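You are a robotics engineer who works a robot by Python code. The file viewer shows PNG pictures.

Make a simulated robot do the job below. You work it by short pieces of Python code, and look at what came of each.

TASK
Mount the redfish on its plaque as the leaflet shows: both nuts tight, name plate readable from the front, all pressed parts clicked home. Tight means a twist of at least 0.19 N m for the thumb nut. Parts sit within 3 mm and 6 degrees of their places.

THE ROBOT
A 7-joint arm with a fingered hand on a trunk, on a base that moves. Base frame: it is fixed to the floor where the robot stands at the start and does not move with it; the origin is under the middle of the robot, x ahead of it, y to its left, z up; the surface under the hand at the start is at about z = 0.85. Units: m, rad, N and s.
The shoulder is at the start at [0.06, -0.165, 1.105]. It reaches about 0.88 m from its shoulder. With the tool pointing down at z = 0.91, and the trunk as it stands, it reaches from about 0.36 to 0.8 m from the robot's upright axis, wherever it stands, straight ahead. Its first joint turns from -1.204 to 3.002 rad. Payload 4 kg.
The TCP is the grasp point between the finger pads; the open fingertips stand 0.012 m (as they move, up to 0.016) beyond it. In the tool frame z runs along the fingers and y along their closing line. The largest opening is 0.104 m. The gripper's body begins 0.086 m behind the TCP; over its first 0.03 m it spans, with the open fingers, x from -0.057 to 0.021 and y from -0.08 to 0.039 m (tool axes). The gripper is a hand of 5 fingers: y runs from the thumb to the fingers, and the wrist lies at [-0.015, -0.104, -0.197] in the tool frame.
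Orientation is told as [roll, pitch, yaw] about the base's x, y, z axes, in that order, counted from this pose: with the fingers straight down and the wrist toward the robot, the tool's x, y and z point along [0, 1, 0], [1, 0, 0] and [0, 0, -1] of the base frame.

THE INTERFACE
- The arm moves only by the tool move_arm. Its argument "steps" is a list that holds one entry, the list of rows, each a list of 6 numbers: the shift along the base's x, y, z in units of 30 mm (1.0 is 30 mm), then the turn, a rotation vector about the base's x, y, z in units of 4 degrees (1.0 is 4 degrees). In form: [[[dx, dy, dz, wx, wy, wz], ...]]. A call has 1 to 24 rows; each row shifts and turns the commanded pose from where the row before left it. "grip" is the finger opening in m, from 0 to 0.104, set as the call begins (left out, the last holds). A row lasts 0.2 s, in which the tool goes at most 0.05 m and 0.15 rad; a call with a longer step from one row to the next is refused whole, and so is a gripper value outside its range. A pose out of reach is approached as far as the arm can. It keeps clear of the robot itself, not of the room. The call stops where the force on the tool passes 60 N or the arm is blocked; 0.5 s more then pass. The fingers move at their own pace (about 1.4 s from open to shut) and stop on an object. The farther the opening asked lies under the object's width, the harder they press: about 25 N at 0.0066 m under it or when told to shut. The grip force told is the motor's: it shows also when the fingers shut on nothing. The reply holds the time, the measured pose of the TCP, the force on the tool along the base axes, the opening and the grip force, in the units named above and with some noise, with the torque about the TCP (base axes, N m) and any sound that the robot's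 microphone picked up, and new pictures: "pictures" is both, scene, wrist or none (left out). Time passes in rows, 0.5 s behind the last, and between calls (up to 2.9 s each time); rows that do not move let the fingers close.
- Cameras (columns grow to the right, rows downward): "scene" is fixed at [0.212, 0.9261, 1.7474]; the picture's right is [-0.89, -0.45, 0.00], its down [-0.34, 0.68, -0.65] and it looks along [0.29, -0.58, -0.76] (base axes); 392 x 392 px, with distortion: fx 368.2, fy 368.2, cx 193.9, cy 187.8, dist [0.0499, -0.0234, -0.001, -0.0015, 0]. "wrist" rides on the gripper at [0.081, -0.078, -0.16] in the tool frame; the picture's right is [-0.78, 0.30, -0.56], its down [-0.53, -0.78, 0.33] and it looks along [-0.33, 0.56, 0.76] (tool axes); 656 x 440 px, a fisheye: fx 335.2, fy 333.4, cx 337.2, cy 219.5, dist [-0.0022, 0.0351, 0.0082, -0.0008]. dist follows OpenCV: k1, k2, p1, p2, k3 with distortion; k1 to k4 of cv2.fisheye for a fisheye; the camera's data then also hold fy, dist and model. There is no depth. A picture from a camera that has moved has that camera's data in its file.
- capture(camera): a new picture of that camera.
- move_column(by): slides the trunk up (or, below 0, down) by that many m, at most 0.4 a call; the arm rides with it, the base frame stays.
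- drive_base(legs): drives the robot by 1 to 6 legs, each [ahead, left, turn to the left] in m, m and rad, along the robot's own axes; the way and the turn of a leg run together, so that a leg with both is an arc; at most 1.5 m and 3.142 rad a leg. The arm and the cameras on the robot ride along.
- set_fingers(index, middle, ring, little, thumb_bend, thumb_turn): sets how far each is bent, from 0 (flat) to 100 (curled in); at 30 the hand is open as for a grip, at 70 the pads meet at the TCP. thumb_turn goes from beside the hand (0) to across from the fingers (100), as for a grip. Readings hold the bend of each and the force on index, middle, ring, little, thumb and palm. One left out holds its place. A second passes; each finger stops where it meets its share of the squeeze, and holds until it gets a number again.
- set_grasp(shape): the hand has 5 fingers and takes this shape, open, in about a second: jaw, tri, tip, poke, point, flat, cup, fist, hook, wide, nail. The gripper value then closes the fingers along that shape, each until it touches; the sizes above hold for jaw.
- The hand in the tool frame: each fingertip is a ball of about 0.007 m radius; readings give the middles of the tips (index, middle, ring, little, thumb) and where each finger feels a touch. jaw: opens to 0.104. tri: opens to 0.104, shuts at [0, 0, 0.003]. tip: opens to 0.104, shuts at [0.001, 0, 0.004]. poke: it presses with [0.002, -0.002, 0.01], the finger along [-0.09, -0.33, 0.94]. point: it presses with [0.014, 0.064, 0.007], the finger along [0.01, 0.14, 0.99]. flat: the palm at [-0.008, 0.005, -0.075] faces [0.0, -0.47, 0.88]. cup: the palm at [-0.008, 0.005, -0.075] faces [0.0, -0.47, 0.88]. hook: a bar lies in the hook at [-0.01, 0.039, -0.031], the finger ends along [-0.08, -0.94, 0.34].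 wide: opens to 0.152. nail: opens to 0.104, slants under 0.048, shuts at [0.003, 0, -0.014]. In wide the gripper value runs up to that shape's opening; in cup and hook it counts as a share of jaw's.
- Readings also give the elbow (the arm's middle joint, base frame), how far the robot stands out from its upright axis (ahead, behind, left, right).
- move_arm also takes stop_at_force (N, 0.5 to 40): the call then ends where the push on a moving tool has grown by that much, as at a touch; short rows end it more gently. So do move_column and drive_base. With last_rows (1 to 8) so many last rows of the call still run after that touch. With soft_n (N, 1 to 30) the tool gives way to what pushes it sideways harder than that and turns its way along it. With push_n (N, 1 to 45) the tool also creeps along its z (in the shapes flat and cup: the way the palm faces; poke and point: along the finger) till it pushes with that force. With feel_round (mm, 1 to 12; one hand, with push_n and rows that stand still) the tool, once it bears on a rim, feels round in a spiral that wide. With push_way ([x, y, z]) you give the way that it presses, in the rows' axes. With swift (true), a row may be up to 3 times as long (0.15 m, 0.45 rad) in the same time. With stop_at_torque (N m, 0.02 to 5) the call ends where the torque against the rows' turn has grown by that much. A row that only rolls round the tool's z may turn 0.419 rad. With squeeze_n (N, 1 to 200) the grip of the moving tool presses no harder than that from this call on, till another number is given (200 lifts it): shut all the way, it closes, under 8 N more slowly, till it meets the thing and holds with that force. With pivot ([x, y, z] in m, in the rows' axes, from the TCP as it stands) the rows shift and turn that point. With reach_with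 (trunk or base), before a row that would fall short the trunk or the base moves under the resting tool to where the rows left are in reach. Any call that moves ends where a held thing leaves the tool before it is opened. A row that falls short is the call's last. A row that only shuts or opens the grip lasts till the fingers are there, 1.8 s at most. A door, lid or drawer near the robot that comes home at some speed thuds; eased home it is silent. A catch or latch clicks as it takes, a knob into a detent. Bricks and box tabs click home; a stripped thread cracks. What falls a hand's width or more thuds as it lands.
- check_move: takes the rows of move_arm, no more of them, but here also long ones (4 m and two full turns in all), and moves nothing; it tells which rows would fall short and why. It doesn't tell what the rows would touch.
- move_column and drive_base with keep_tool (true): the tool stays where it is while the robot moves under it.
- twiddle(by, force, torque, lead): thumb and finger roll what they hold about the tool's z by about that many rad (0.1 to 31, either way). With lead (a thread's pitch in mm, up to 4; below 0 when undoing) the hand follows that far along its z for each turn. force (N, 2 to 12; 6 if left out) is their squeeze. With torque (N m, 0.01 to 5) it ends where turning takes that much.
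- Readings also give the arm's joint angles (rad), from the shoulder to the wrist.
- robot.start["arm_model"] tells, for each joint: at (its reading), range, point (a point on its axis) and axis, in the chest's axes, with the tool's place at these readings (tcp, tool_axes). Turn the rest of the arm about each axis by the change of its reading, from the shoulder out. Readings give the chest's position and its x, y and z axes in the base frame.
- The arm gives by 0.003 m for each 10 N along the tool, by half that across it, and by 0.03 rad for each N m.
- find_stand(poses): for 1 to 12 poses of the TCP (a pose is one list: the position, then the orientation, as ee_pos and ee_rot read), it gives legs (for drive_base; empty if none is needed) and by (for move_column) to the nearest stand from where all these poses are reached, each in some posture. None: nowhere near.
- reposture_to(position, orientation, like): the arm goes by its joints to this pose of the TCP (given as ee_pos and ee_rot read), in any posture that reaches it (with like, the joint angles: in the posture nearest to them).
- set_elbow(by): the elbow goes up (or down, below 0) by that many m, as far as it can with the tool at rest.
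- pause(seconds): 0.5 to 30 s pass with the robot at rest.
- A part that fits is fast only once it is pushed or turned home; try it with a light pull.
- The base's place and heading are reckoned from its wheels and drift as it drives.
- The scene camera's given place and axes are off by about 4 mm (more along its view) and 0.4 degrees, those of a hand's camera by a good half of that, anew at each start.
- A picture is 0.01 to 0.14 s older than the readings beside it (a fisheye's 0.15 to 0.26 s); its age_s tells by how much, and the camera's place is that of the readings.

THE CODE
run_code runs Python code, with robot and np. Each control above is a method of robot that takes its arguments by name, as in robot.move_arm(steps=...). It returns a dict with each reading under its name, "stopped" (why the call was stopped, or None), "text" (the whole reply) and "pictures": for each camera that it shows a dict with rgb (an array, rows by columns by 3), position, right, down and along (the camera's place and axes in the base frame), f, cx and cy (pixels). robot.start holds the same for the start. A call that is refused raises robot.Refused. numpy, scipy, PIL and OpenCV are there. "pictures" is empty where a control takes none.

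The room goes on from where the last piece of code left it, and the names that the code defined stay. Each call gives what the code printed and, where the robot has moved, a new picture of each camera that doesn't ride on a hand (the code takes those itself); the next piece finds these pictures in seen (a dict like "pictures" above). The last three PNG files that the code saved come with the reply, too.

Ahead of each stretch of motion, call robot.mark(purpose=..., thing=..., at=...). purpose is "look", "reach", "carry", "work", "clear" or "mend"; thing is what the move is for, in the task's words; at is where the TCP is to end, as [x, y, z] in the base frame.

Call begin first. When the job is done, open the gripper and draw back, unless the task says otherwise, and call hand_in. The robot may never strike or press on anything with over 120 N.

Request:
begin()

```text
The code runs in /workdir/runs/start0.
t: 0.0
ee_pos: [0.5091, -0.1108, 1.1046]
ee_rot: [0.001, 0.003, 0.0]
ft_force: [-0.5, 0.0, -0.1]
moment: [0.03, -0.03, 0.0]
gripper_width: 0.1038
finger_force: 0.1
shape: jaw
bend: [30.0, 30.0, 30.0, 30.0, 30.0, 97.0]
finger forces: [0.1, 0.0, 0.0, 0.0, 0.1, 0.1]
fingertips: [[0.0057, 0.058, 0.0029], [-0.0112, 0.0588, 0.0039], [-0.0283, 0.0593, 0.0], [-0.0425, 0.0573, -0.019], [0.0, -0.0592, 0.0018]]
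joint angles: [1.611, 0.726, -0.958, 1.969, -1.927, 1.892, -2.096]
elbow: [0.3211, -0.3778, 1.1241]
trunk travel left (down, up): [-0.6, 0.31]
robot x, y, heading: [-0.0033, -0.0017, -0.005]
stands out: [0.586, 0.24, 0.24, 0.458]
chest position: [0.003, -0.0028, 1.1044]
chest axes: [[1.0, 0.0, -0.0026], [0.0, 1.0, 0.0024], [0.0026, -0.0024, 1.0]]
at 0 s; pictures: scene
```

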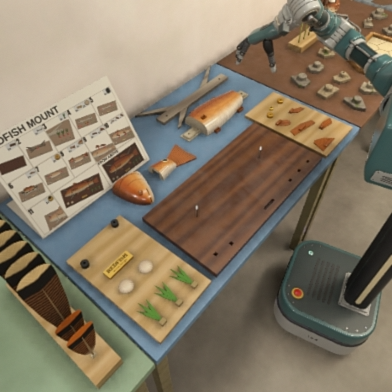

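```python
import cv2, os, json
from PIL import Image
print(robot.start.keys())
print({k:v for k,v in robot.start.items() if k not in ('pictures','text')})
s=robot.capture(camera='scene'); w=robot.capture(camera='wrist')
print(s.keys()); print(w['text'])
for d in (s,w):
    for k,v in d['pictures'].items():
        print(k,{a:b for a,b in v.items() if a!='rgb'})
S=s['pictures']['scene']; W=w['pictures']['wrist']
Image.fromarray(S['rgb']).resize((1176,1176),Image.LANCZOS).save('s0.png')
Image.fromarray(W['rgb']).resize((1312,880),Image.LANCZOS).save('w0.png')
print(os.getcwd(), os.listdir('.'))
```

```text
dict_keys(['stopped', 'text', 't', 'ee_pos', 'ee_rot', 'ft_force', 'moment', 'gripper_width', 'finger_force', 'shape', 'bend', 'finger forces', 'fingertips', 'joint angles', 'elbow', 'trunk travel left (down, up)', 'robot x, y, heading', 'stands out', 'chest position', 'chest axes', 'pictures', 'arm_model'])
{'stopped': None, 't': 0.0, 'ee_pos': [0.5091, -0.1108, 1.1046], 'ee_rot': [0.001, 0.003, 0.0], 'ft_force': [-0.5, 0.0, -0.1], 'moment': [0.03, -0.03, 0.0], 'gripper_width': 0.1038, 'finger_force': 0.1, 'shape': 'jaw', 'bend': [30.0, 30.0, 30.0, 30.0, 30.0, 97.0], 'finger forces': [0.1, 0.0, 0.0, 0.0, 0.1, 0.1], 'fingertips': [[0.0057, 0.058, 0.0029], [-0.0112, 0.0588, 0.0039], [-0.0283, 0.0593, 0.0], [-0.0425, 0.0573, -0.019], [0.0, -0.0592, 0.0018]], 'joint angles': [1.611, 0.726, -0.958, 1.969, -1.927, 1.892, -2.096], 'elbow': [0.3211, -0.3778, 1.1241], 'trunk travel left (down, up)': [-0.6, 0.31], 'robot x, y, heading': [-0.0033, -0.0017, -0.005], 'stands out': [0.586, 0.24, 0.24, 0.458], 'chest position': [0.003, -0.0028, 1.1044], 'chest axes': [[1.0, 0.0, -0.0026], [0.0, 1.0, 0.0024], [0.0026, -0.0024, 1.0]], 'arm_model': {'at': [1.61111, 0.72553, -0.95888, 1.96943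, -1.92702, 1.89229, -2.09544], 'range': [[-1.15192, 2.96706], [-0.40143, 2.56563], [-2.56563, 2.56563], [0.03491, 2.51327], [-2.86234, 2.86234], [-2.00713, 2.00713], [-3.00197, 3.00197]], 'point': [[0.0572, -0.0923, 0.0003], [0.0572, -0.1623, 0.0005], [0.1334, -0.23, 0.0039], [0.3216, -0.3756, 0.0238], [0.3586, -0.2988, 0.0839], [0.3994, -0.1196, 0.2005], [0.4327, -0.1198, 0.1568]], 'axis': [[0.0, -1.0, 0.0024], [0.0428, -0.0024, -0.9991], [0.7474, -0.6635, 0.0336], [-0.4159, -0.4278, 0.8025], [0.1873, 0.8232, 0.5359], [-0.689, 0.4989, -0.5257], [0.6051, -0.0032, -0.7962]], 'slides': [False, False, False, False, False, False, False], 'tcp': [0.5046, -0.1054, 0.0037], 'tool_axes': [[0.0001, 1.0, -0.004], [1.0, -0.0001, 0.0041], [0.0041, -0.004, -1.0]]}}
dict_keys(['stopped', 'text', 'taken', 'pictures'])
taken
scene {'position': array([0.212 , 0.9261, 1.7474]), 'right': array([-0.8947, -0.4467,  0.    ]), 'down': array([-0.3381,  0.6772, -0.6535]), 'along': array([ 0.2919, -0.5847, -0.7569]), 'f': 368.2, 'cx': 193.9, 'cy': 187.8, 'fy': 368.2, 'dist': array([ 0.0499, -0.0234, -0.001 , -0.0015,  0.    ]), 'model': 'radial', 'age_s': 0.054}
wrist {'position': array([ 0.433 , -0.0298,  1.2668]), 'right': array([ 0.2956, -0.7767,  0.5562]), 'down': array([-0.7776, -0.5338, -0.3321]), 'along': array([ 0.5549, -0.3344, -0.7617]), 'f': 335.2, 'cx': 337.2, 'cy': 219.5, 'fy': 333.4, 'dist': array([-0.0022,  0.0351,  0.0082, -0.0008]), 'model': 'fisheye', 'age_s': 0.19}
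/workdir/runs/start0 ['now.json', '.link', 's0.png', '.new', '.mark', '.shown', 'printed.txt', 'w0.png', 'pics']
at 0 s; pictures: s0.png, w0.png
```

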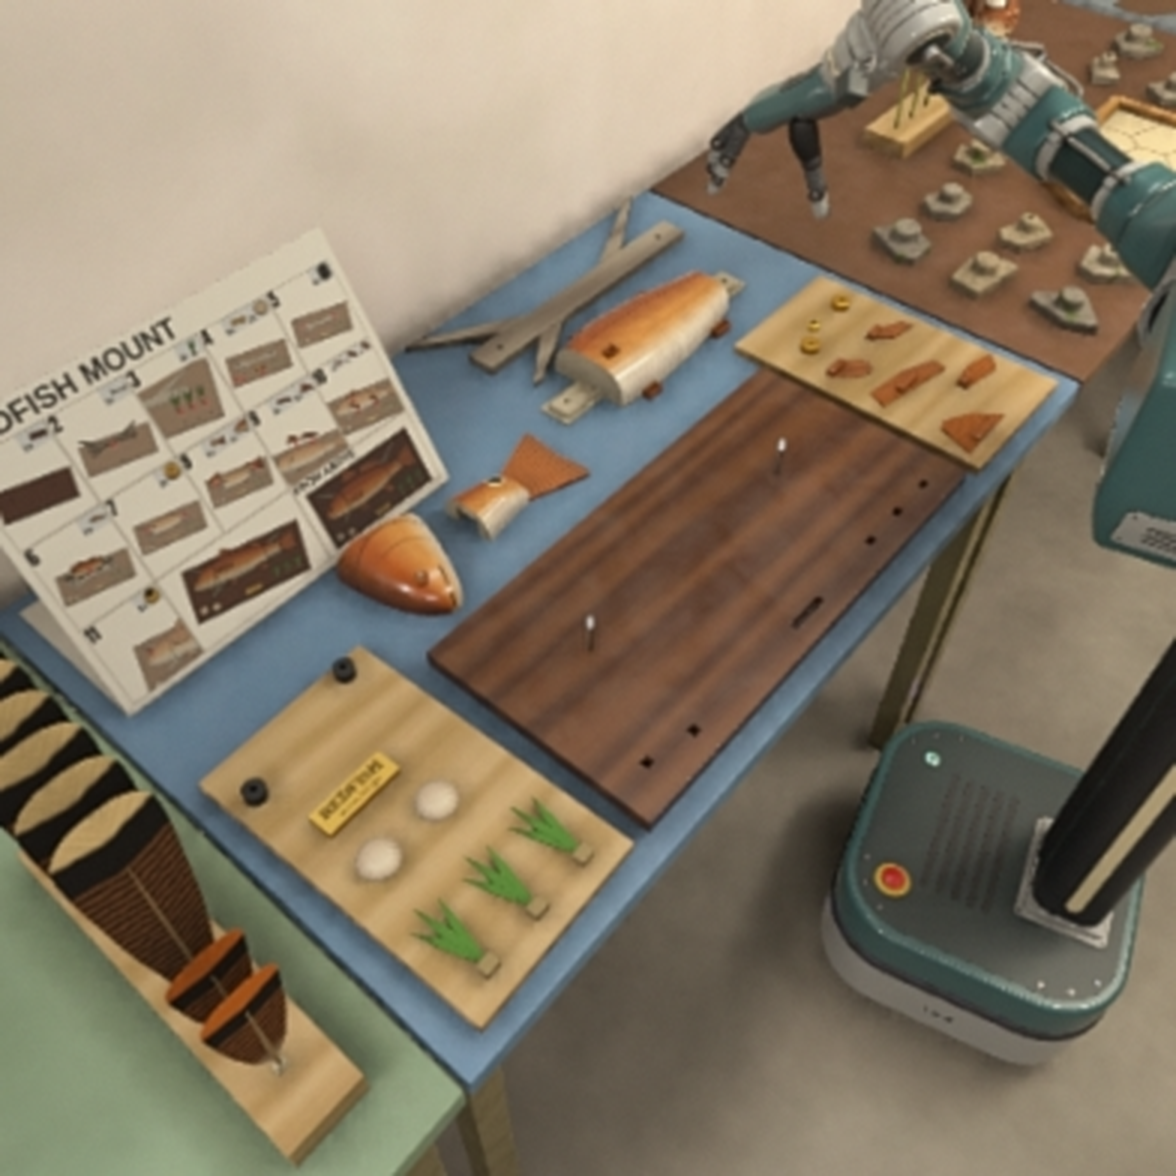

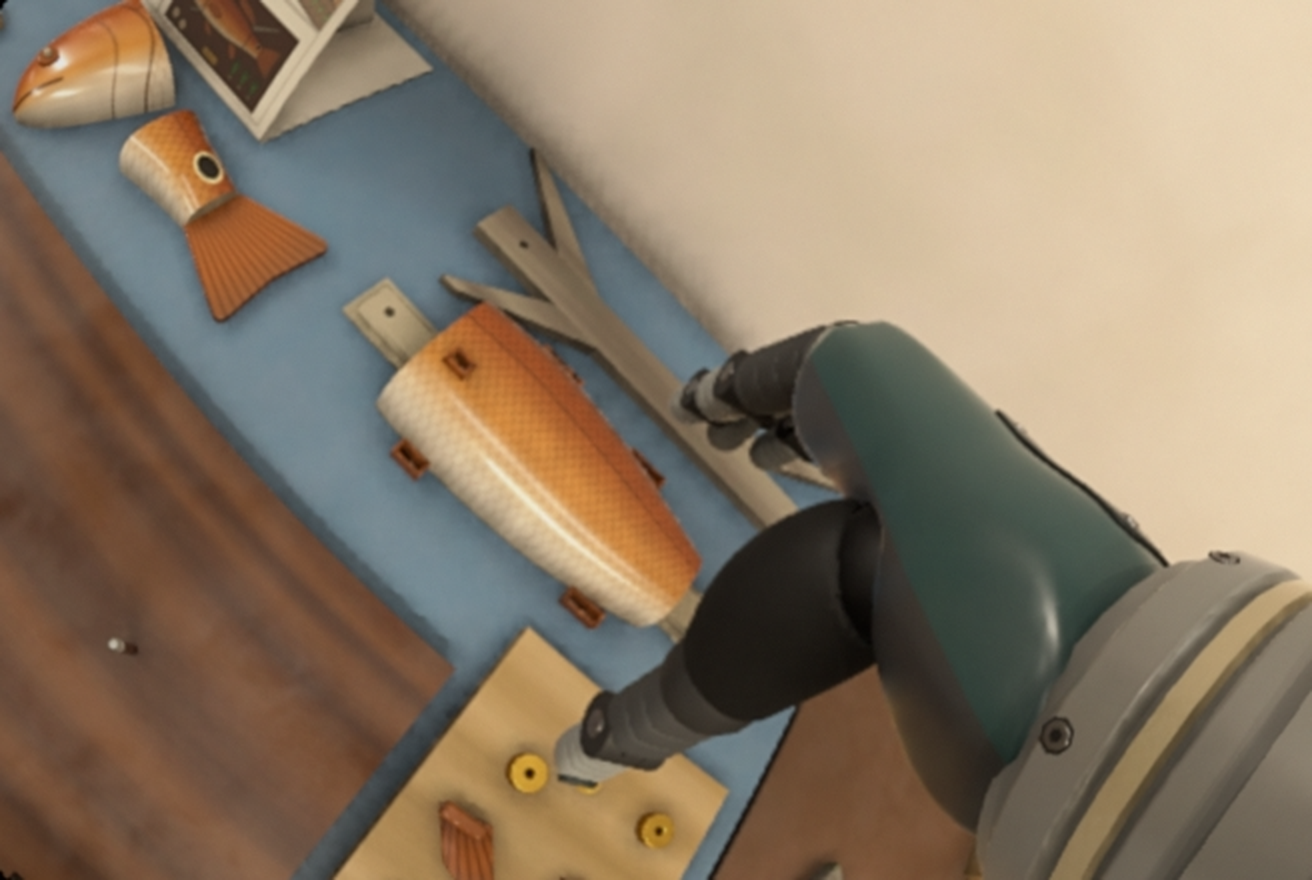

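```python
from scipy.spatial.transform import Rotation as Rot
from scipy.optimize import least_squares
np.set_printoptions(precision=4,suppress=True,linewidth=160)
def camR(c): 
    R=np.array([c['right'],c['down'],c['along']],float).T
    u,_,vt=np.linalg.svd(R); return u@vt
def Kof(c): return np.array([[c['f'],0,c['cx']],[0,c.get('fy',c['f']),c['cy']],[0,0,1.]])
def proj(c,P):
    P=np.asarray(P,float); sh=P.shape[:-1]; P=P.reshape(-1,3)
    Q=(P-np.array(c['position']))@camR(c)
    d=np.array(c['dist'],float)
    if c['model']=='fisheye':
        r=np.hypot(Q[:,0],Q[:,1])+1e-12; th=np.arctan2(r,Q[:,2])
        td=th*(1+d[0]*th**2+d[1]*th**4+d[2]*th**6+d[3]*th**8)
        x=Q[:,0]/r*td; y=Q[:,1]/r*td
    else:
        a=Q[:,0]/Q[:,2]; b=Q[:,1]/Q[:,2]; r2=a*a+b*b
        k=1+d[0]*r2+d[1]*r2**2+d[4]*r2**3
        x=a*k+2*d[2]*a*b+d[3]*(r2+2*a*a); y=b*k+d[2]*(r2+2*b*b)+2*d[3]*a*b
    return np.stack([c['f']*x+c['cx'],c['fy']*y+c['cy']],-1).reshape(*sh,2)
def ray(c,uv):
    uv=np.asarray(uv,float).reshape(-1,1,2); d=np.array(c['dist'],float)
    if c['model']=='fisheye':
        x=(uv[:,0,0]-c['cx'])/c['f']; y=(uv[:,0,1]-c['cy'])/c['fy']; td=np.hypot(x,y)+1e-12; th=td.copy()
        for _ in range(20):
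            f=th*(1+d[0]*th**2+d[1]*th**4+d[2]*th**6+d[3]*th**8)-td
            th-=f/(1+3*d[0]*th**2+5*d[1]*th**4+7*d[2]*th**6+9*d[3]*th**8)
        v=np.stack([x/td*np.sin(th),y/td*np.sin(th),np.cos(th)],-1)
    else:
        n=cv2.undistortPoints(uv,Kof(c),d).reshape(-1,2); v=np.c_[n,np.ones(len(n))]; v/=np.linalg.norm(v,axis=1)[:,None]
    return v@camR(c).T
def onz(c,uv,z):
    v=ray(c,uv); p=np.array(c['position']); t=(z-p[2])/v[:,2]; return np.squeeze(p+v*t[:,None])
def tri(obs):
    A=np.zeros((3,3)); b=np.zeros(3)
    for c,uv in obs:
        v=ray(c,uv)[0]; M=np.eye(3)-np.outer(v,v); A+=M; b+=M@np.array(c['position'])
    P=np.linalg.solve(A,b); return P,[np.round(proj(c,P)-np.array(uv),1) for c,uv in obs]
def snap(cam,n=4):
    L=[robot.capture(camera=cam)['pictures'][cam] for _ in range(n)]
    c=dict(L[-1]); c['rgb']=np.mean([l['rgb'].astype(np.float32) for l in L],0)
    for k in ('position','right','down','along'): c[k]=np.mean([l[k] for l in L],0)
    return c
def u8(a): return np.clip(a,0,255).astype(np.uint8)
def top(c,x0,x1,y0,y1,z,res=0.0005,name=None,grid=0.02,gain=1.0):
    # up = +x, left = +y
    xs=np.arange(x1,x0,-res); ys=np.arange(y1,y0,-res)
    X,Y=np.meshgrid(xs,ys,indexing='ij'); P=np.stack([X,Y,np.full_like(X,z)],-1)
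    uv=proj(c,P).astype(np.float32)
    im=u8(gain*cv2.remap(c['rgb'].astype(np.float32),uv[...,0],uv[...,1],cv2.INTER_CUBIC)).copy()
    if grid:
        for gx in np.arange(np.ceil(x0/grid)*grid,x1,grid):
            r=int(round((x1-gx)/res)); cv2.putText(im,'%.3f'%gx,(2,r-2),0,0.4,(255,255,0),1)
            for gy in np.arange(np.ceil(y0/grid)*grid,y1,grid):
                q=int(round((y1-gy)/res)); cv2.drawMarker(im,(q,r),(0,255,255),cv2.MARKER_CROSS,5,1)
        for gy in np.arange(np.ceil(y0/grid)*grid,y1,grid):
            q=int(round((y1-gy)/res)); cv2.putText(im,'%.3f'%gy,(q-20,12),0,0.4,(255,255,0),1)
    if name: Image.fromarray(im).save(name)
    return im
def crop(c,u0,u1,v0,v1,k,name=None,gain=1.0):
    us=u0+np.arange(int((u1-u0)*k))/k; vs=v0+np.arange(int((v1-v0)*k))/k
    U,V=np.meshgrid(us,vs); im=u8(gain*cv2.remap(c['rgb'].astype(np.float32),U.astype(np.float32),V.astype(np.float32),cv2.INTER_CUBIC))
    if name: Image.fromarray(im).save(name)
    return im
S0=snap('scene',16); W0=snap('wrist',8)
top(S0,0.25,0.85,-0.35,0.75,0.86,res=0.0008,name='a.png',grid=0.05)
top(W0,0.3,0.85,-0.35,0.35,0.86,res=0.0006,name='b.png',grid=0.05)
crop(S0,0,160,70,245,7,'c.png');
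```

```text
at 0 s; pictures: a.png, b.png, c.png
```

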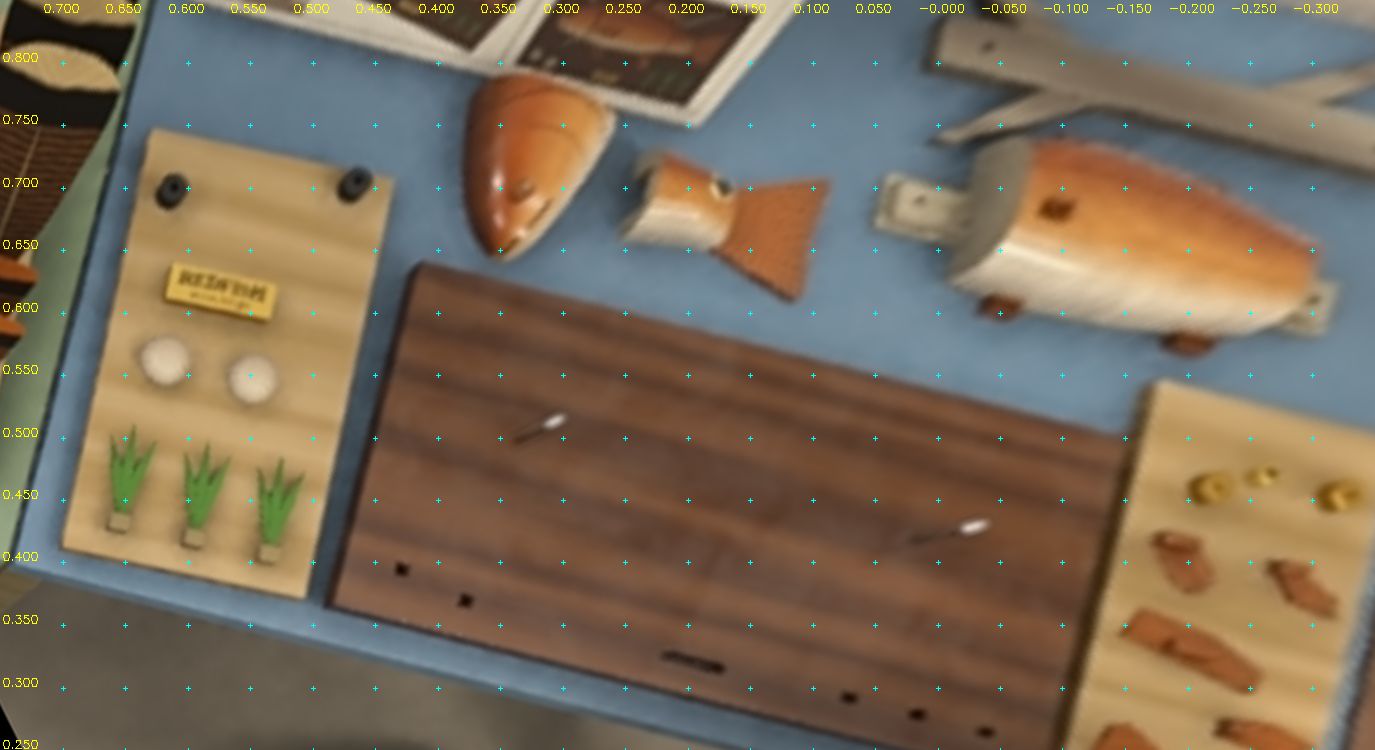

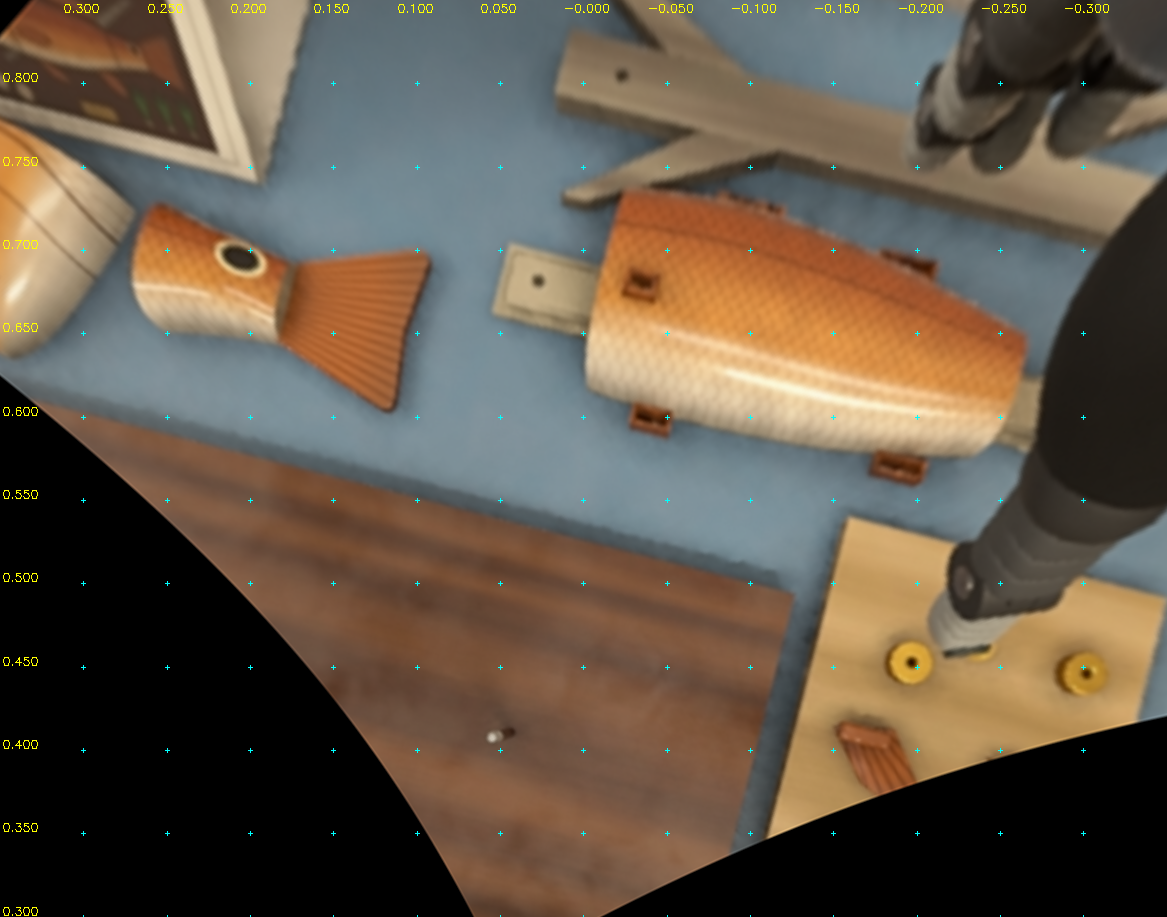

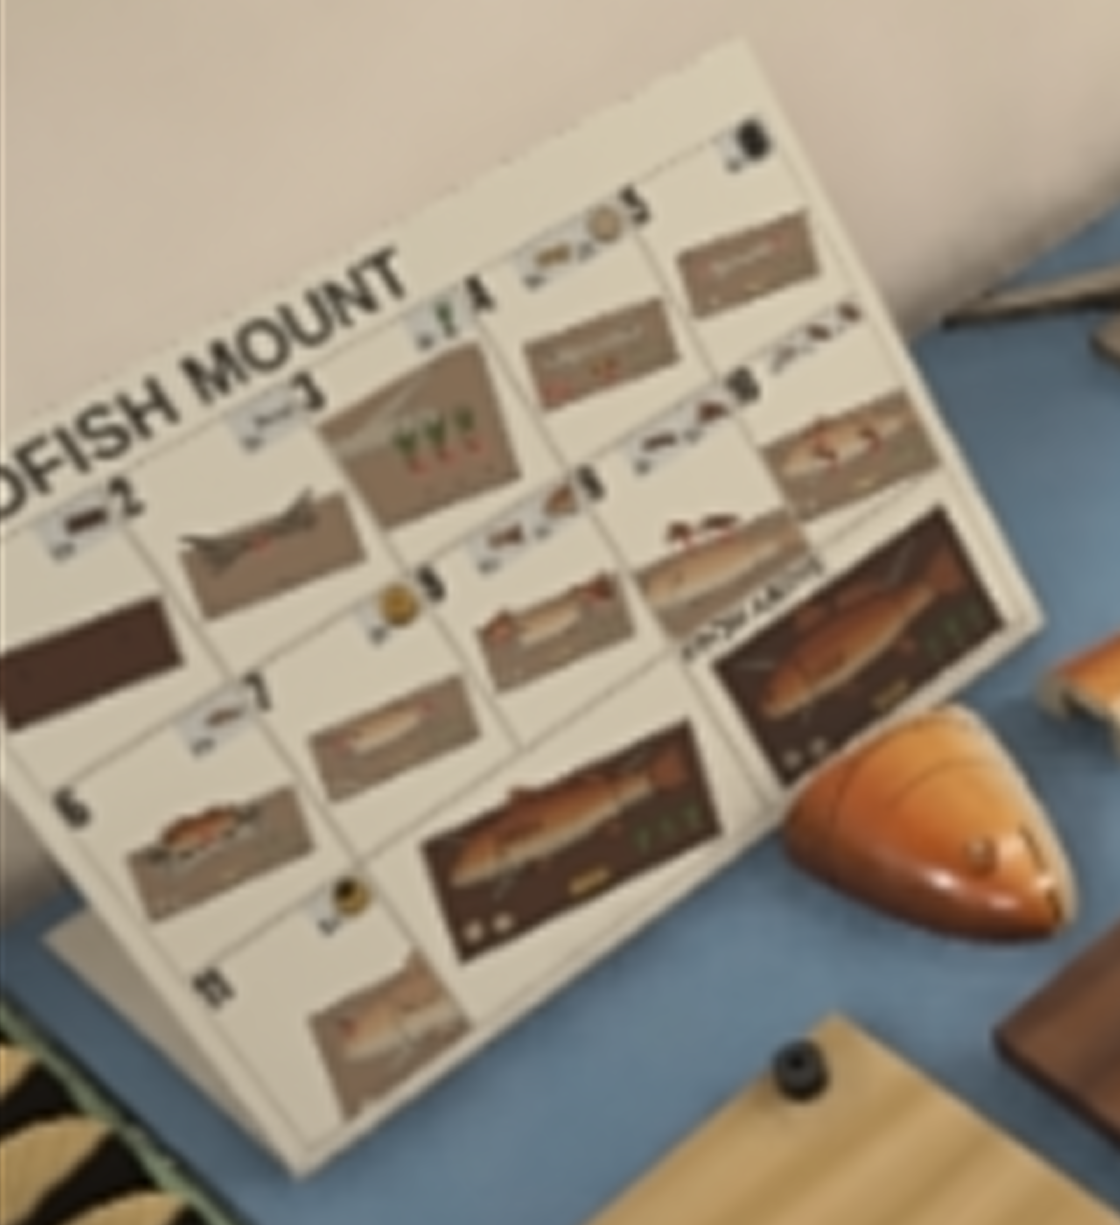

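```python
import time
R0=np.array([[0,1,0],[1,0,0],[0,0,-1.]]).T
def Rrpy(r): return Rot.from_euler('xyz',r).as_matrix()@R0
def rpyR(R): return Rot.from_matrix(R@R0.T).as_euler('xyz')
st=robot.start
Rt=Rrpy(st['ee_rot']); 
CAMp=Rt.T@(np.array(W0['position'])-st['ee_pos']); CAMR=Rt.T@camR(W0); print(CAMp,CAMR.T)
def vcam(p,R):
    c=dict(W0); c['position']=np.array(p)+R@CAMp; M=R@CAMR; c['right'],c['down'],c['along']=M.T; return c
BL=onz(S0,(43,238),0.85); BR=onz(S0,(149,159),0.85); print(BL,BR,np.linalg.norm(BL-BR))
e=(BL-BR)/np.linalg.norm(BL-BR)
v=ray(S0,(106,75.5))[0]; t=((BR-S0['position'])@e)/(v@e); TR=S0['position']+t*v; TL=TR+BL-BR; print(TR,np.linalg.norm(TR-BR))
for nm,uv in dict(FL=(216,275),BLc=(143,218.5)).items(): print(nm,onz(S0,uv,0.868))
print('stud tip',tri([(S0,(260.3,147)),(W0,(57.5,322))]))
print('stud base',tri([(S0,(260,158)),(W0,(66,324))]))
print('nut1',tri([(S0,(270.3,114.3)),(W0,(264.3,386.5))]))
print('nut2',tri([(S0,(280.3,99.8)),(W0,(329,415))]))
print('bodyhole',tri([(S0,(189.5,133.5)),(W0,(194.3,155.5))]))
print('woodhole',tri([(S0,(167,116.5)),(W0,(262,122))]))
def rows_to(p0,R0_,p1,R1,n):
    dp=(np.array(p1)-p0)/n; w=Rot.from_matrix(R1@R0_.T).as_rotvec()/n
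    return [list(dp/0.03)+list(w/np.radians(4))]*n
for p,r in [((0.62,0.36,1.02),(0,0,0.35)),((0.62,0.36,1.02),(0,-0.3,0.35)),((0.64,0.33,1.04),(0,-0.35,0.4)),((0.58,0.36,1.05),(0,-0.35,0.3))]:
    c=vcam(p,Rrpy(r)); print(p,r,c['position'],proj(c,[TL,TR,BL,BR]).round(0).tolist())
    print(robot.check_move(steps=[rows_to(np.array(st['ee_pos']),Rt,p,Rrpy(r),12)])['text'])
```

```text
[ 0.0812 -0.0766 -0.1619] [[-0.7761  0.2939 -0.5579]
 [-0.5342 -0.7766  0.3339]
 [-0.3351  0.5572  0.7598]]
[0.8588 0.595  0.85  ] [0.7551 0.1847 0.85  ] 0.42325685249650824
[0.9017 0.1477 1.1107] 0.3013326567008587
FL [0.3648 0.4905 0.868 ]
BLc [0.6317 0.4203 0.868 ]
stud tip (array([0.4128, 0.0399, 0.9276]), [array([0.2, 0. ]), array([ 0.2, -0.6])])
stud base (array([0.41  , 0.0402, 0.8799]), [array([-0.7, -0.1]), array([-0.7,  2.2])])
nut1 (array([ 0.4506, -0.185 ,  0.8891]), [array([-0.1, -0. ]), array([-0. ,  0.3])])
nut2 (array([ 0.4443, -0.2792,  0.8941]), [array([-0.2,  0. ]), array([0. , 0.7])])
bodyhole (array([0.6775, 0.0258, 0.8705]), [array([0.4, 0.4]), array([ 0.8, -1.1])])
woodhole (array([ 0.7988, -0.0241,  0.8688]), [array([0.2, 0.3]), array([ 0.5, -0.5])])
(0.62, 0.36, 1.02) (0, 0, 0.35) [0.5202 0.41   1.1819] [[435.0, -45.0], [605.0, 233.0], [256.0, 71.0], [399.0, 334.0]]
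would fall short: row 11, 12 (row 11: joint 2 at its end (1 is at the shoulder); short by 0.01 m and 0.0 rad; no clear posture reaches the last pose from here; it does with the base 0.071 m ahead and 0.071 to the left; it does with the tool turned by [0.471, -0.227, 0.0] rad about the base axes; with reach_with the robot looks for a place from which the rows are in reach)
fingertips at the last pose, as now bent (base frame): [[0.672, 0.386, 1.018], [0.679, 0.371, 1.017], [0.685, 0.355, 1.021], [0.688, 0.34, 1.04], [0.564, 0.34, 1.019]]
(0.62, 0.36, 1.02) (0, -0.3, 0.35) [0.4785 0.3947 1.152 ] [[376.0, 14.0], [562.0, 236.0], [216.0, 128.0], [384.0, 371.0]]
would fall short: row 12 (row 12: joint 2 at its end (1 is at the shoulder); short by 0.006 m and 0.0 rad; no clear posture reaches the last pose from here; it does with the base 0.1 m ahead and 0.0 to the left; it does with the tool turned by [0.227, 0.087, 0.07] rad about the base axes; with reach_with the robot looks for a place from which the rows are in reach)
fingertips at the last pose, as now bent (base frame): [[0.67, 0.386, 1.035], [0.677, 0.37, 1.035], [0.682, 0.354, 1.039], [0.68, 0.337, 1.056], [0.567, 0.342, 1.002]]
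(0.64, 0.33, 1.04) (0, -0.35, 0.4) [0.491  0.3551 1.1658] [[352.0, 28.0], [541.0, 248.0], [194.0, 140.0], [352.0, 386.0]]
every row is in reach
fingertips at the last pose, as now bent (base frame): [[0.689, 0.358, 1.059], [0.696, 0.343, 1.058], [0.702, 0.326, 1.062], [0.7, 0.309, 1.079], [0.59, 0.309, 1.019]]
(0.58, 0.36, 1.05) (0, -0.35, 0.3) [0.4343 0.3999 1.1758] [[351.0, 32.0], [526.0, 227.0], [208.0, 142.0], [371.0, 356.0]]
every row is in reach
fingertips at the last pose, as now bent (base frame): [[0.631, 0.383, 1.069], [0.637, 0.367, 1.069], [0.641, 0.35, 1.073], [0.637, 0.334, 1.09], [0.528, 0.345, 1.03]]
at 0 s; pictures: scene
```

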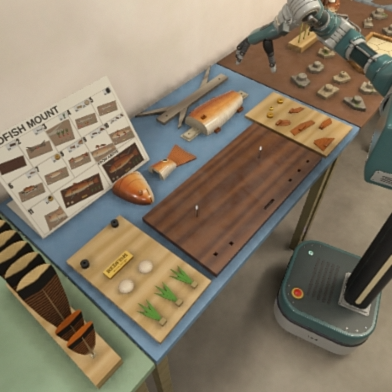

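```python
AM=robot.start['arm_model']; Q0=np.array(AM['at']); RNG=np.array(AM['range']); PT=np.array(AM['point']); AX=np.array(AM['axis']); AX/=np.linalg.norm(AX,axis=1)[:,None]
def fk(q,chest=None):
    R=np.eye(3); t=np.zeros(3); pts=[]
    for i in range(7):
        pts.append(R@PT[i]+t)
        Ri=Rot.from_rotvec(AX[i]*(q[i]-Q0[i])).as_matrix()
        t=R@(PT[i]-Ri@PT[i])+t; R=R@Ri
    p=R@np.array(AM['tcp'])+t; T=R@np.array(AM['tool_axes']).T; pts=np.array(pts)
    if chest is not None:
        cp,cR=chest; p=cR@p+cp; T=cR@T; pts=pts@cR.T+cp
    return p,T,pts
def chest_of(r): return np.array(r['chest position']),np.array(r['chest axes']).T
print(fk(st['joint angles'],chest_of(st)))
C=(TL+BR)/2
res=[]
for x in (0.62,0.66,0.70):
  for y in (0.2,0.25,0.3):
    for z in (1.0,1.05):
      for yaw in (0.5,0.8):
        for pit in (0,-0.25):
            R=Rrpy((0,pit,yaw)); c=vcam((x,y,z),R); uv=proj(c,[TL,TR,BR,BL])
            if uv[:,1].min()<-15 or uv[:,1].max()>440 or uv[:,0].max()>656: continue
            res.append((cv2.contourArea(uv.astype(np.float32)),(x,y,z),(0,pit,yaw),uv.round(0).tolist()))
res.sort(reverse=True); k=0
for a,p,r,uv in res:
    t=robot.check_move(steps=[rows_to(np.array(st['ee_pos']),Rt,p,Rrpy(r),12)])['text']
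    if t.startswith('every'):
        print(a,p,r,uv); k+=1
        if k>7: break
```

```text
(array([ 0.5077, -0.1084,  1.1068]), array([[ 0.0003,  1.    ,  0.0019],
       [ 1.    , -0.0003, -0.0009],
       [-0.0009,  0.0019, -1.    ]]), array([[ 0.0602, -0.0951,  1.1043],
       [ 0.0602, -0.1651,  1.1044],
       [ 0.1364, -0.2328,  1.1074],
       [ 0.3246, -0.3786,  1.1264],
       [ 0.3618, -0.302 ,  1.1867],
       [ 0.403 , -0.1232,  1.3038],
       [ 0.4362, -0.1233,  1.26  ]]))
83709.95746845717 (0.7, 0.3, 1.0) (0, -0.25, 0.5) [[380.0, -15.0], [589.0, 253.0], [338.0, 397.0], [197.0, 99.0]]
74512.10308974277 (0.7, 0.3, 1.05) (0, -0.25, 0.5) [[357.0, 11.0], [548.0, 275.0], [312.0, 402.0], [185.0, 124.0]]
73915.55834964546 (0.7, 0.25, 1.0) (0, -0.25, 0.8) [[422.0, 20.0], [597.0, 275.0], [305.0, 386.0], [248.0, 100.0]]
71815.53937775022 (0.66, 0.3, 1.0) (0, -0.25, 0.5) [[390.0, -8.0], [583.0, 238.0], [356.0, 373.0], [218.0, 97.0]]
70906.76764976623 (0.7, 0.25, 1.05) (0, -0.25, 0.5) [[335.0, -9.0], [525.0, 239.0], [285.0, 371.0], [171.0, 102.0]]
70009.61913303658 (0.66, 0.3, 1.0) (0, -0.25, 0.8) [[451.0, 49.0], [616.0, 307.0], [352.0, 410.0], [278.0, 124.0]]
67838.68860925263 (0.62, 0.3, 1.0) (0, 0, 0.8) [[516.0, 19.0], [637.0, 310.0], [381.0, 364.0], [335.0, 81.0]]
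65237.934259432455 (0.7, 0.2, 1.0) (0, -0.25, 0.8) [[405.0, 3.0], [572.0, 229.0], [284.0, 342.0], [240.0, 81.0]]
at 0 s; pictures: scene
```

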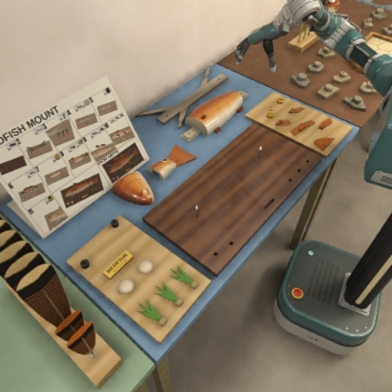

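```python
HM=np.zeros((440,656),np.uint8); cv2.fillPoly(HM,[np.array([(337,197),(365,175),(420,160),(447,160),(500,205),(583,280),(656,285),(656,440),(490,440),(440,340),(370,358),(325,388),(280,395),(278,370),(345,320),(350,290),(400,255),(420,245),(355,225)])],1)
def visible(c,P):
    uv=proj(c,P).reshape(-1,2); ok=(uv[:,0]>2)&(uv[:,0]<653)&(uv[:,1]>2)&(uv[:,1]<437)
    i=np.clip(uv.round().astype(int),0,[655,439]); return ok&(HM[i[:,1],i[:,0]]==0)
G=np.array([BR+a*(BL-BR)+b*(TR-BR) for a in np.linspace(0.03,0.97,12) for b in np.linspace(0.03,0.85,8)])
res=[]
for x in (0.66,0.70,0.73):
  for y in (0.18,0.22,0.26,0.3):
    for z in (0.98,1.02,1.06):
      for yaw in (0.1,0.3,0.5):
        for pit in (0,-0.2,-0.4):
          for roll in (0,0.25):
            R=Rrpy((roll,pit,yaw)); c=vcam((x,y,z),R); uv=proj(c,[TL,TR,BR,BL]); f=visible(c,G).mean()
            if f<0.92: continue
            res.append((cv2.contourArea(uv.astype(np.float32))*f**3,f,(x,y,z),(roll,pit,yaw),uv.round(0).tolist()))
res.sort(reverse=True); k=0
for a,f,p,r,uv in res[:80]:
    t=robot.check_move(steps=[rows_to(np.array(st['ee_pos']),Rt,p,Rrpy(r),12)])['text']
    if t.startswith('every'):
        print(round(a),round(f,2),p,r,uv); k+=1
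        if k>7: break
```

```text
70937 0.97 (0.73, 0.18, 1.02) (0.25, -0.4, 0.1) [[172.0, -25.0], [446.0, 116.0], [259.0, 366.0], [54.0, 148.0]]
68981 0.93 (0.73, 0.22, 1.06) (0, -0.4, 0.1) [[183.0, -45.0], [440.0, 180.0], [239.0, 379.0], [24.0, 125.0]]
66993 0.93 (0.73, 0.18, 1.06) (0, -0.4, 0.1) [[162.0, -58.0], [413.0, 154.0], [207.0, 361.0], [7.0, 109.0]]
66430 0.98 (0.73, 0.18, 1.06) (0.25, -0.4, 0.1) [[164.0, 1.0], [424.0, 150.0], [250.0, 380.0], [55.0, 170.0]]
66160 0.95 (0.73, 0.22, 1.06) (0, -0.4, 0.3) [[237.0, -17.0], [463.0, 207.0], [240.0, 387.0], [78.0, 121.0]]
65945 0.95 (0.73, 0.22, 1.06) (0.25, -0.2, 0.1) [[191.0, -33.0], [479.0, 151.0], [293.0, 363.0], [88.0, 151.0]]
65652 0.98 (0.7, 0.18, 1.02) (0.25, -0.4, 0.1) [[184.0, -23.0], [444.0, 110.0], [270.0, 344.0], [70.0, 141.0]]
65580 0.96 (0.7, 0.22, 1.02) (0.25, -0.4, 0.1) [[205.0, -16.0], [476.0, 131.0], [303.0, 361.0], [86.0, 152.0]]
at 0 s; pictures: scene
```

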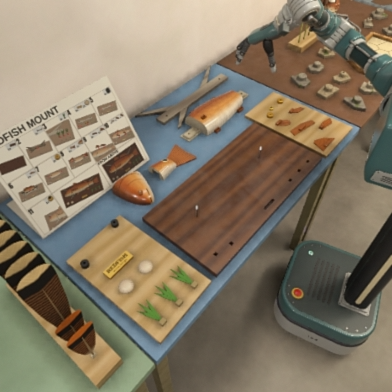

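```python
LAST={'r':robot.start}; CMD={'p':np.array(robot.start['ee_pos']),'R':Rrpy(robot.start['ee_rot'])}
LOG=[]; PICS={'S0':S0,'W0':W0}
def show(r,tag=''):
    print(tag,'t=%.1f'%r['t'],'pos',r['ee_pos'],'rot',r['ee_rot'],'F',r['ft_force'],'M',r['moment'],'w',r['gripper_width'],'gf',r['finger_force'],'ff',r['finger forces'],'STOP:' +str(r['stopped']) if r['stopped'] else '')
    known=('t:','ee_pos','ee_rot','ft_force','moment','gripper_width','finger_force','shape','bend','finger forces','fingertips','joint angles','elbow','trunk travel','robot x','stands out','chest')
    ex=[l for l in r['text'].split('\n') if l.strip() and not l.startswith(known)]
    if ex: print('   |',' | '.join(ex))
def upd(r,tag='',sync=False):
    LAST['r']=r; LOG.append((tag,{k:v for k,v in r.items() if k!='pictures'}))
    if sync: CMD['p']=np.array(r['ee_pos']); CMD['R']=Rrpy(r['ee_rot'])
    show(r,tag); return r
def pos(): return np.array(LAST['r']['ee_pos'])
def rot(): return Rrpy(LAST['r']['ee_rot'])
def path_rows(wps,v=0.035,w=0.11,blend=0.03,ease=True,p0=None,Rs=None,nmin=1):
    # wps: list of (p,R); corners are rounded, speed eased at both ends
    P=[np.array(CMD['p'] if p0 is None else p0)]; RR=[CMD['R'] if Rs is None else Rs]
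    for p,R in wps: P.append(np.array(p,float)); RR.append(RR[-1] if R is None else R)
    dp=[];dq=[]
    for i in range(len(P)-1):
        rv=Rot.from_matrix(RR[i+1]@RR[i].T).as_rotvec(); L=max(np.linalg.norm(P[i+1]-P[i])/v,np.linalg.norm(rv)/w,1e-3); m=max(2,int(np.ceil(L*20)))
        for k in range(m):
            dp.append(P[i]+(P[i+1]-P[i])*k/m); dq.append(Rot.from_matrix(Rot.from_rotvec(rv*k/m).as_matrix()@RR[i]).as_quat())
    dp.append(P[-1]); dq.append(Rot.from_matrix(RR[-1]).as_quat()); dp=np.array(dp); dq=np.array(dq)
    for k in range(1,len(dq)):
        if dq[k]@dq[k-1]<0: dq[k]*=-1
    N=len(dp); h=int(blend/v*20) if len(P)>2 else 0
    if h:
        sp=dp.copy(); sq=dq.copy()
        for k in range(N):
            g=min(h,k,N-1-k); sp[k]=dp[k-g:k+g+1].mean(0); sq[k]=dq[k-g:k+g+1].mean(0)
        dp,dq=sp,sq
    L=(N-1)/20; n=max(nmin,int(np.ceil(L+(1.2 if ease and L>1.2 else 0)-1e-6)))
    wt=np.ones(n)
    if ease and n>=3: wt[0]=0.55; wt[-1]=0.4
    if ease and n>=6: wt[-2]=0.8
    s=np.r_[0,np.cumsum(wt)]/wt.sum()*(N-1); idx=np.arange(N)
    pp=np.stack([np.interp(s,idx,dp[:,j]) for j in range(3)],1); qq=Rot.from_quat(np.stack([np.interp(s,idx,dq[:,j]) for j in range(4)],1))
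    rows=[[float(x) for x in np.r_[(pp[k+1]-pp[k])/0.03,(qq[k+1]*qq[k].inv()).as_rotvec()/np.radians(4)]] for k in range(n)]
    return rows,P[-1],RR[-1]
ZERO=[0.,0,0,0,0,0]
def go(wps,tag='go',v=0.035,w=0.11,blend=0.03,ease=True,hold=0,nmin=1,check=True,**kw):
    rows,p,R=path_rows(wps,v,w,blend,ease,nmin=nmin); rows+= [ZERO]*hold
    assert len(rows)<=24,len(rows)
    if check:
        t=robot.check_move(steps=[rows])['text']
        if not t.startswith('every'): print('CHECK:',t); raise RuntimeError('not in reach')
    r=robot.move_arm(steps=[rows],**kw); CMD['p']=p; CMD['R']=R
    upd(r,tag,sync=bool(r['stopped'])); 
    print('   err',((pos()-p)*1000).round(1),np.degrees(Rot.from_matrix(rot()@R.T).as_rotvec()).round(2))
    return r
def wsnap(name,n=6):
    c=snap('wrist',n); c['ee']=(pos(),rot()); c['r']=LAST['r']; PICS[name]=c; return c
def plane_view(c,o,ex,ey,W_,H_,res,name=None,gain=1.0):
    X,Y=np.meshgrid(np.arange(0,W_,res),np.arange(0,H_,res)); P=o+X[...,None]*ex+Y[...,None]*ey
    uv=proj(c,P).astype(np.float32); im=u8(gain*cv2.remap(c['rgb'].astype(np.float32),uv[...,0],uv[...,1],cv2.INTER_CUBIC))
    if name: Image.fromarray(im).save(name)
    return im
robot.mark(purpose='look',thing='leaflet',at=[0.72,0.22,1.05])
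r=go([((0.72,0.22,1.05),Rrpy((0.1,-0.35,0.2)))])
print(r['joint angles'],r['chest position'])
W1=wsnap('W1',10); crop(W1,0,656,0,440,2,'a.png')
ex=(TR-TL)/np.linalg.norm(TR-TL); ey=(BL-TL)/np.linalg.norm(BL-TL)
plane_view(W1,TL-0.01*ex,ex,ey,0.445,0.315,0.0003,'b.png');
```

```text
go t=3.9 pos [0.718, 0.2227, 1.049] rot [0.104, -0.356, 0.201] F [0.1, 0.5, 0.1] M [0.01, -0.02, -0.01] w 0.1036 gf 0.1 ff [0.0, 0.0, 0.0, 0.1, 0.0, 0.0] 
   | joints allow a turn about the tool's z of: [0.698, -0.524]
   err [-2.   2.7 -1. ] [ 0.28 -0.29  0.14]
[1.695, -0.087, -1.459, 0.99, -2.295, 1.038, -2.075] [0.0041, -0.0003, 1.1041]
at 4 s; pictures: scene, a.png, b.png
```

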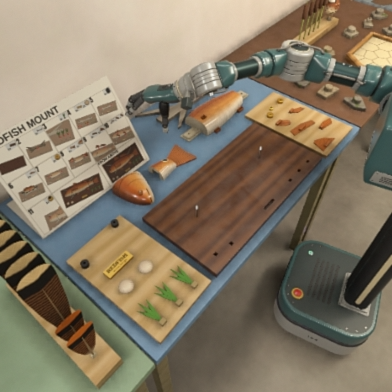

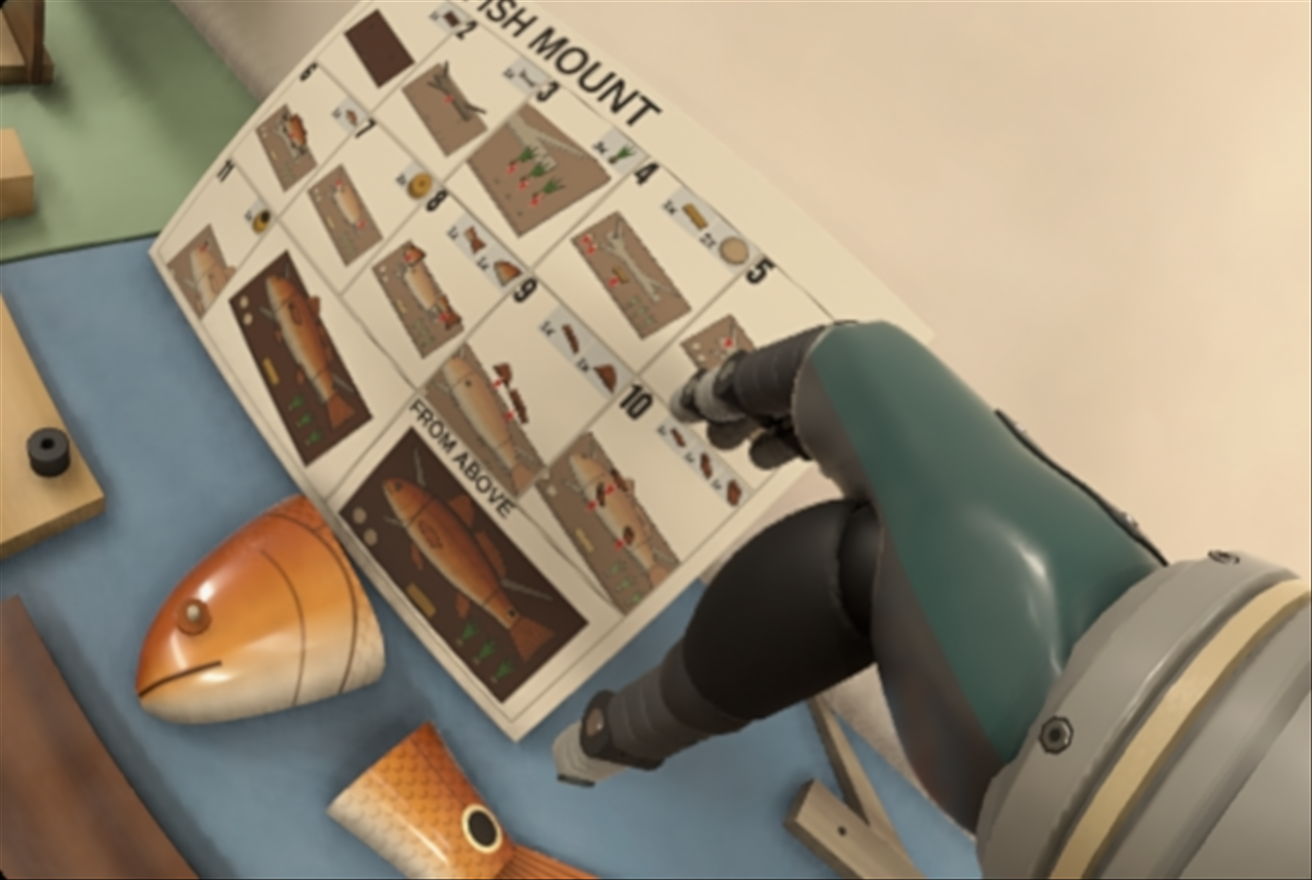

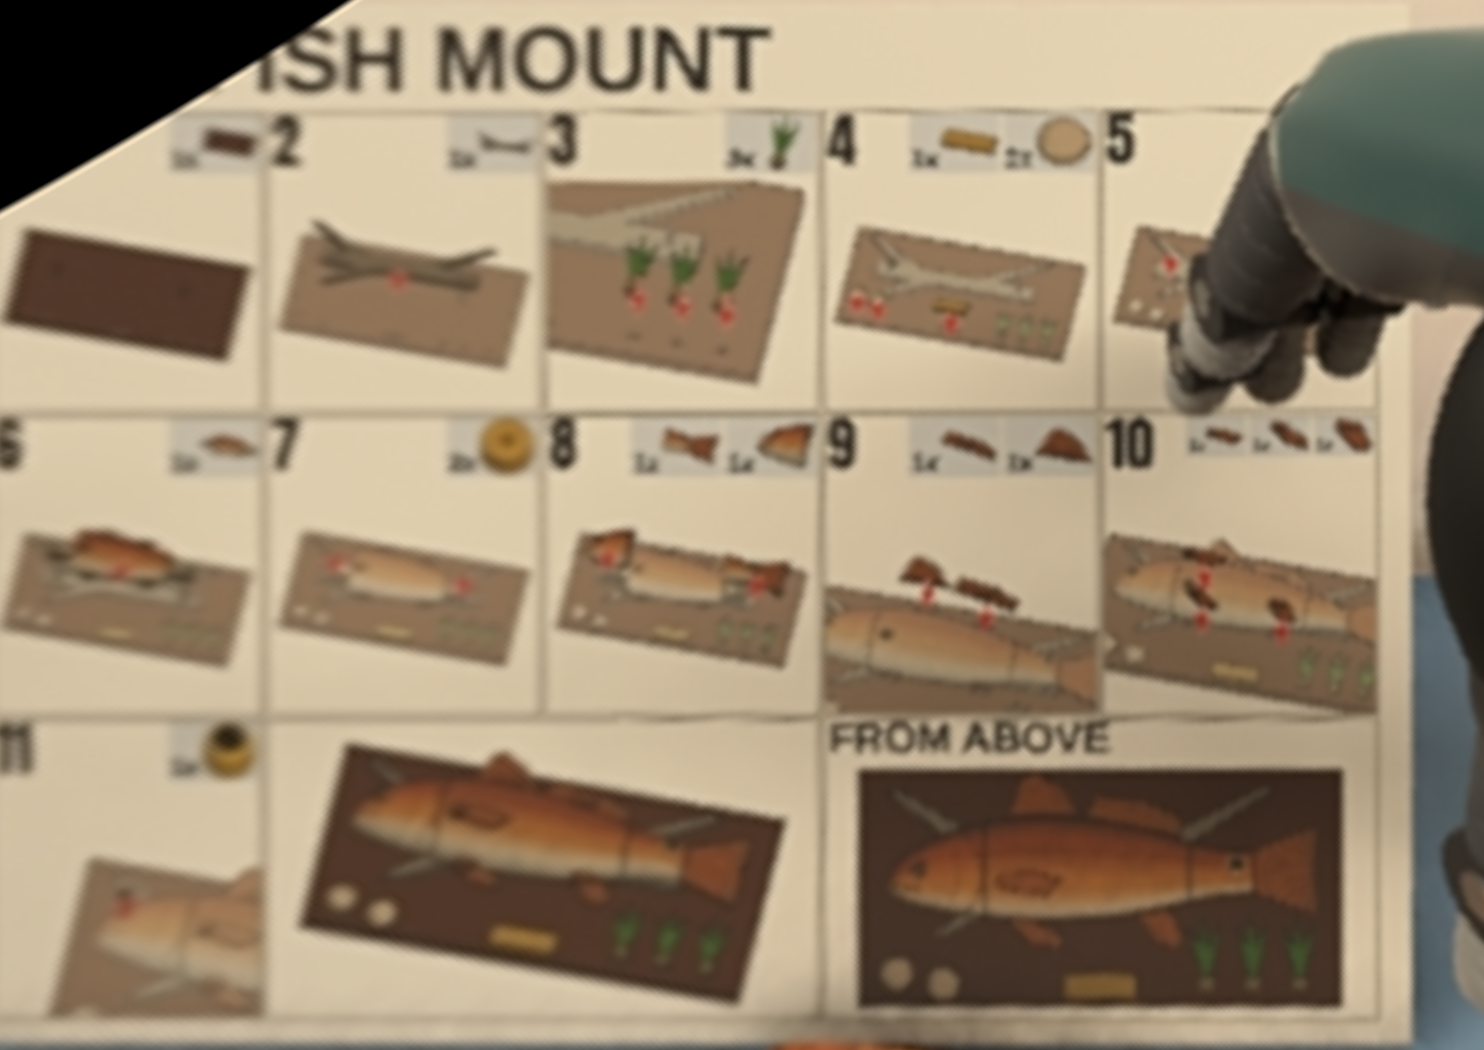

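```python
def sharp(im,s=4,a=1.5):
    f=im.astype(np.float32); return u8(f+a*(f-cv2.GaussianBlur(f,(0,0),s)))
o=TL-0.01*ex
im=plane_view(W1,o+0.25*ex+0.22*ey,ex,ey,0.165,0.09,0.00012,gain=1.5); Image.fromarray(sharp(im,8)).save('a.png')
im=plane_view(W1,o+0.245*ex+0.12*ey,ex,ey,0.175,0.1,0.00012,gain=1.15); Image.fromarray(sharp(im,8)).save('b.png')
top(S0,0.1,0.6,-0.4,0.0,0.885,res=0.0005,name='c.png',grid=0.05);
```

```text
at 4 s; pictures: a.png, b.png, c.png
```

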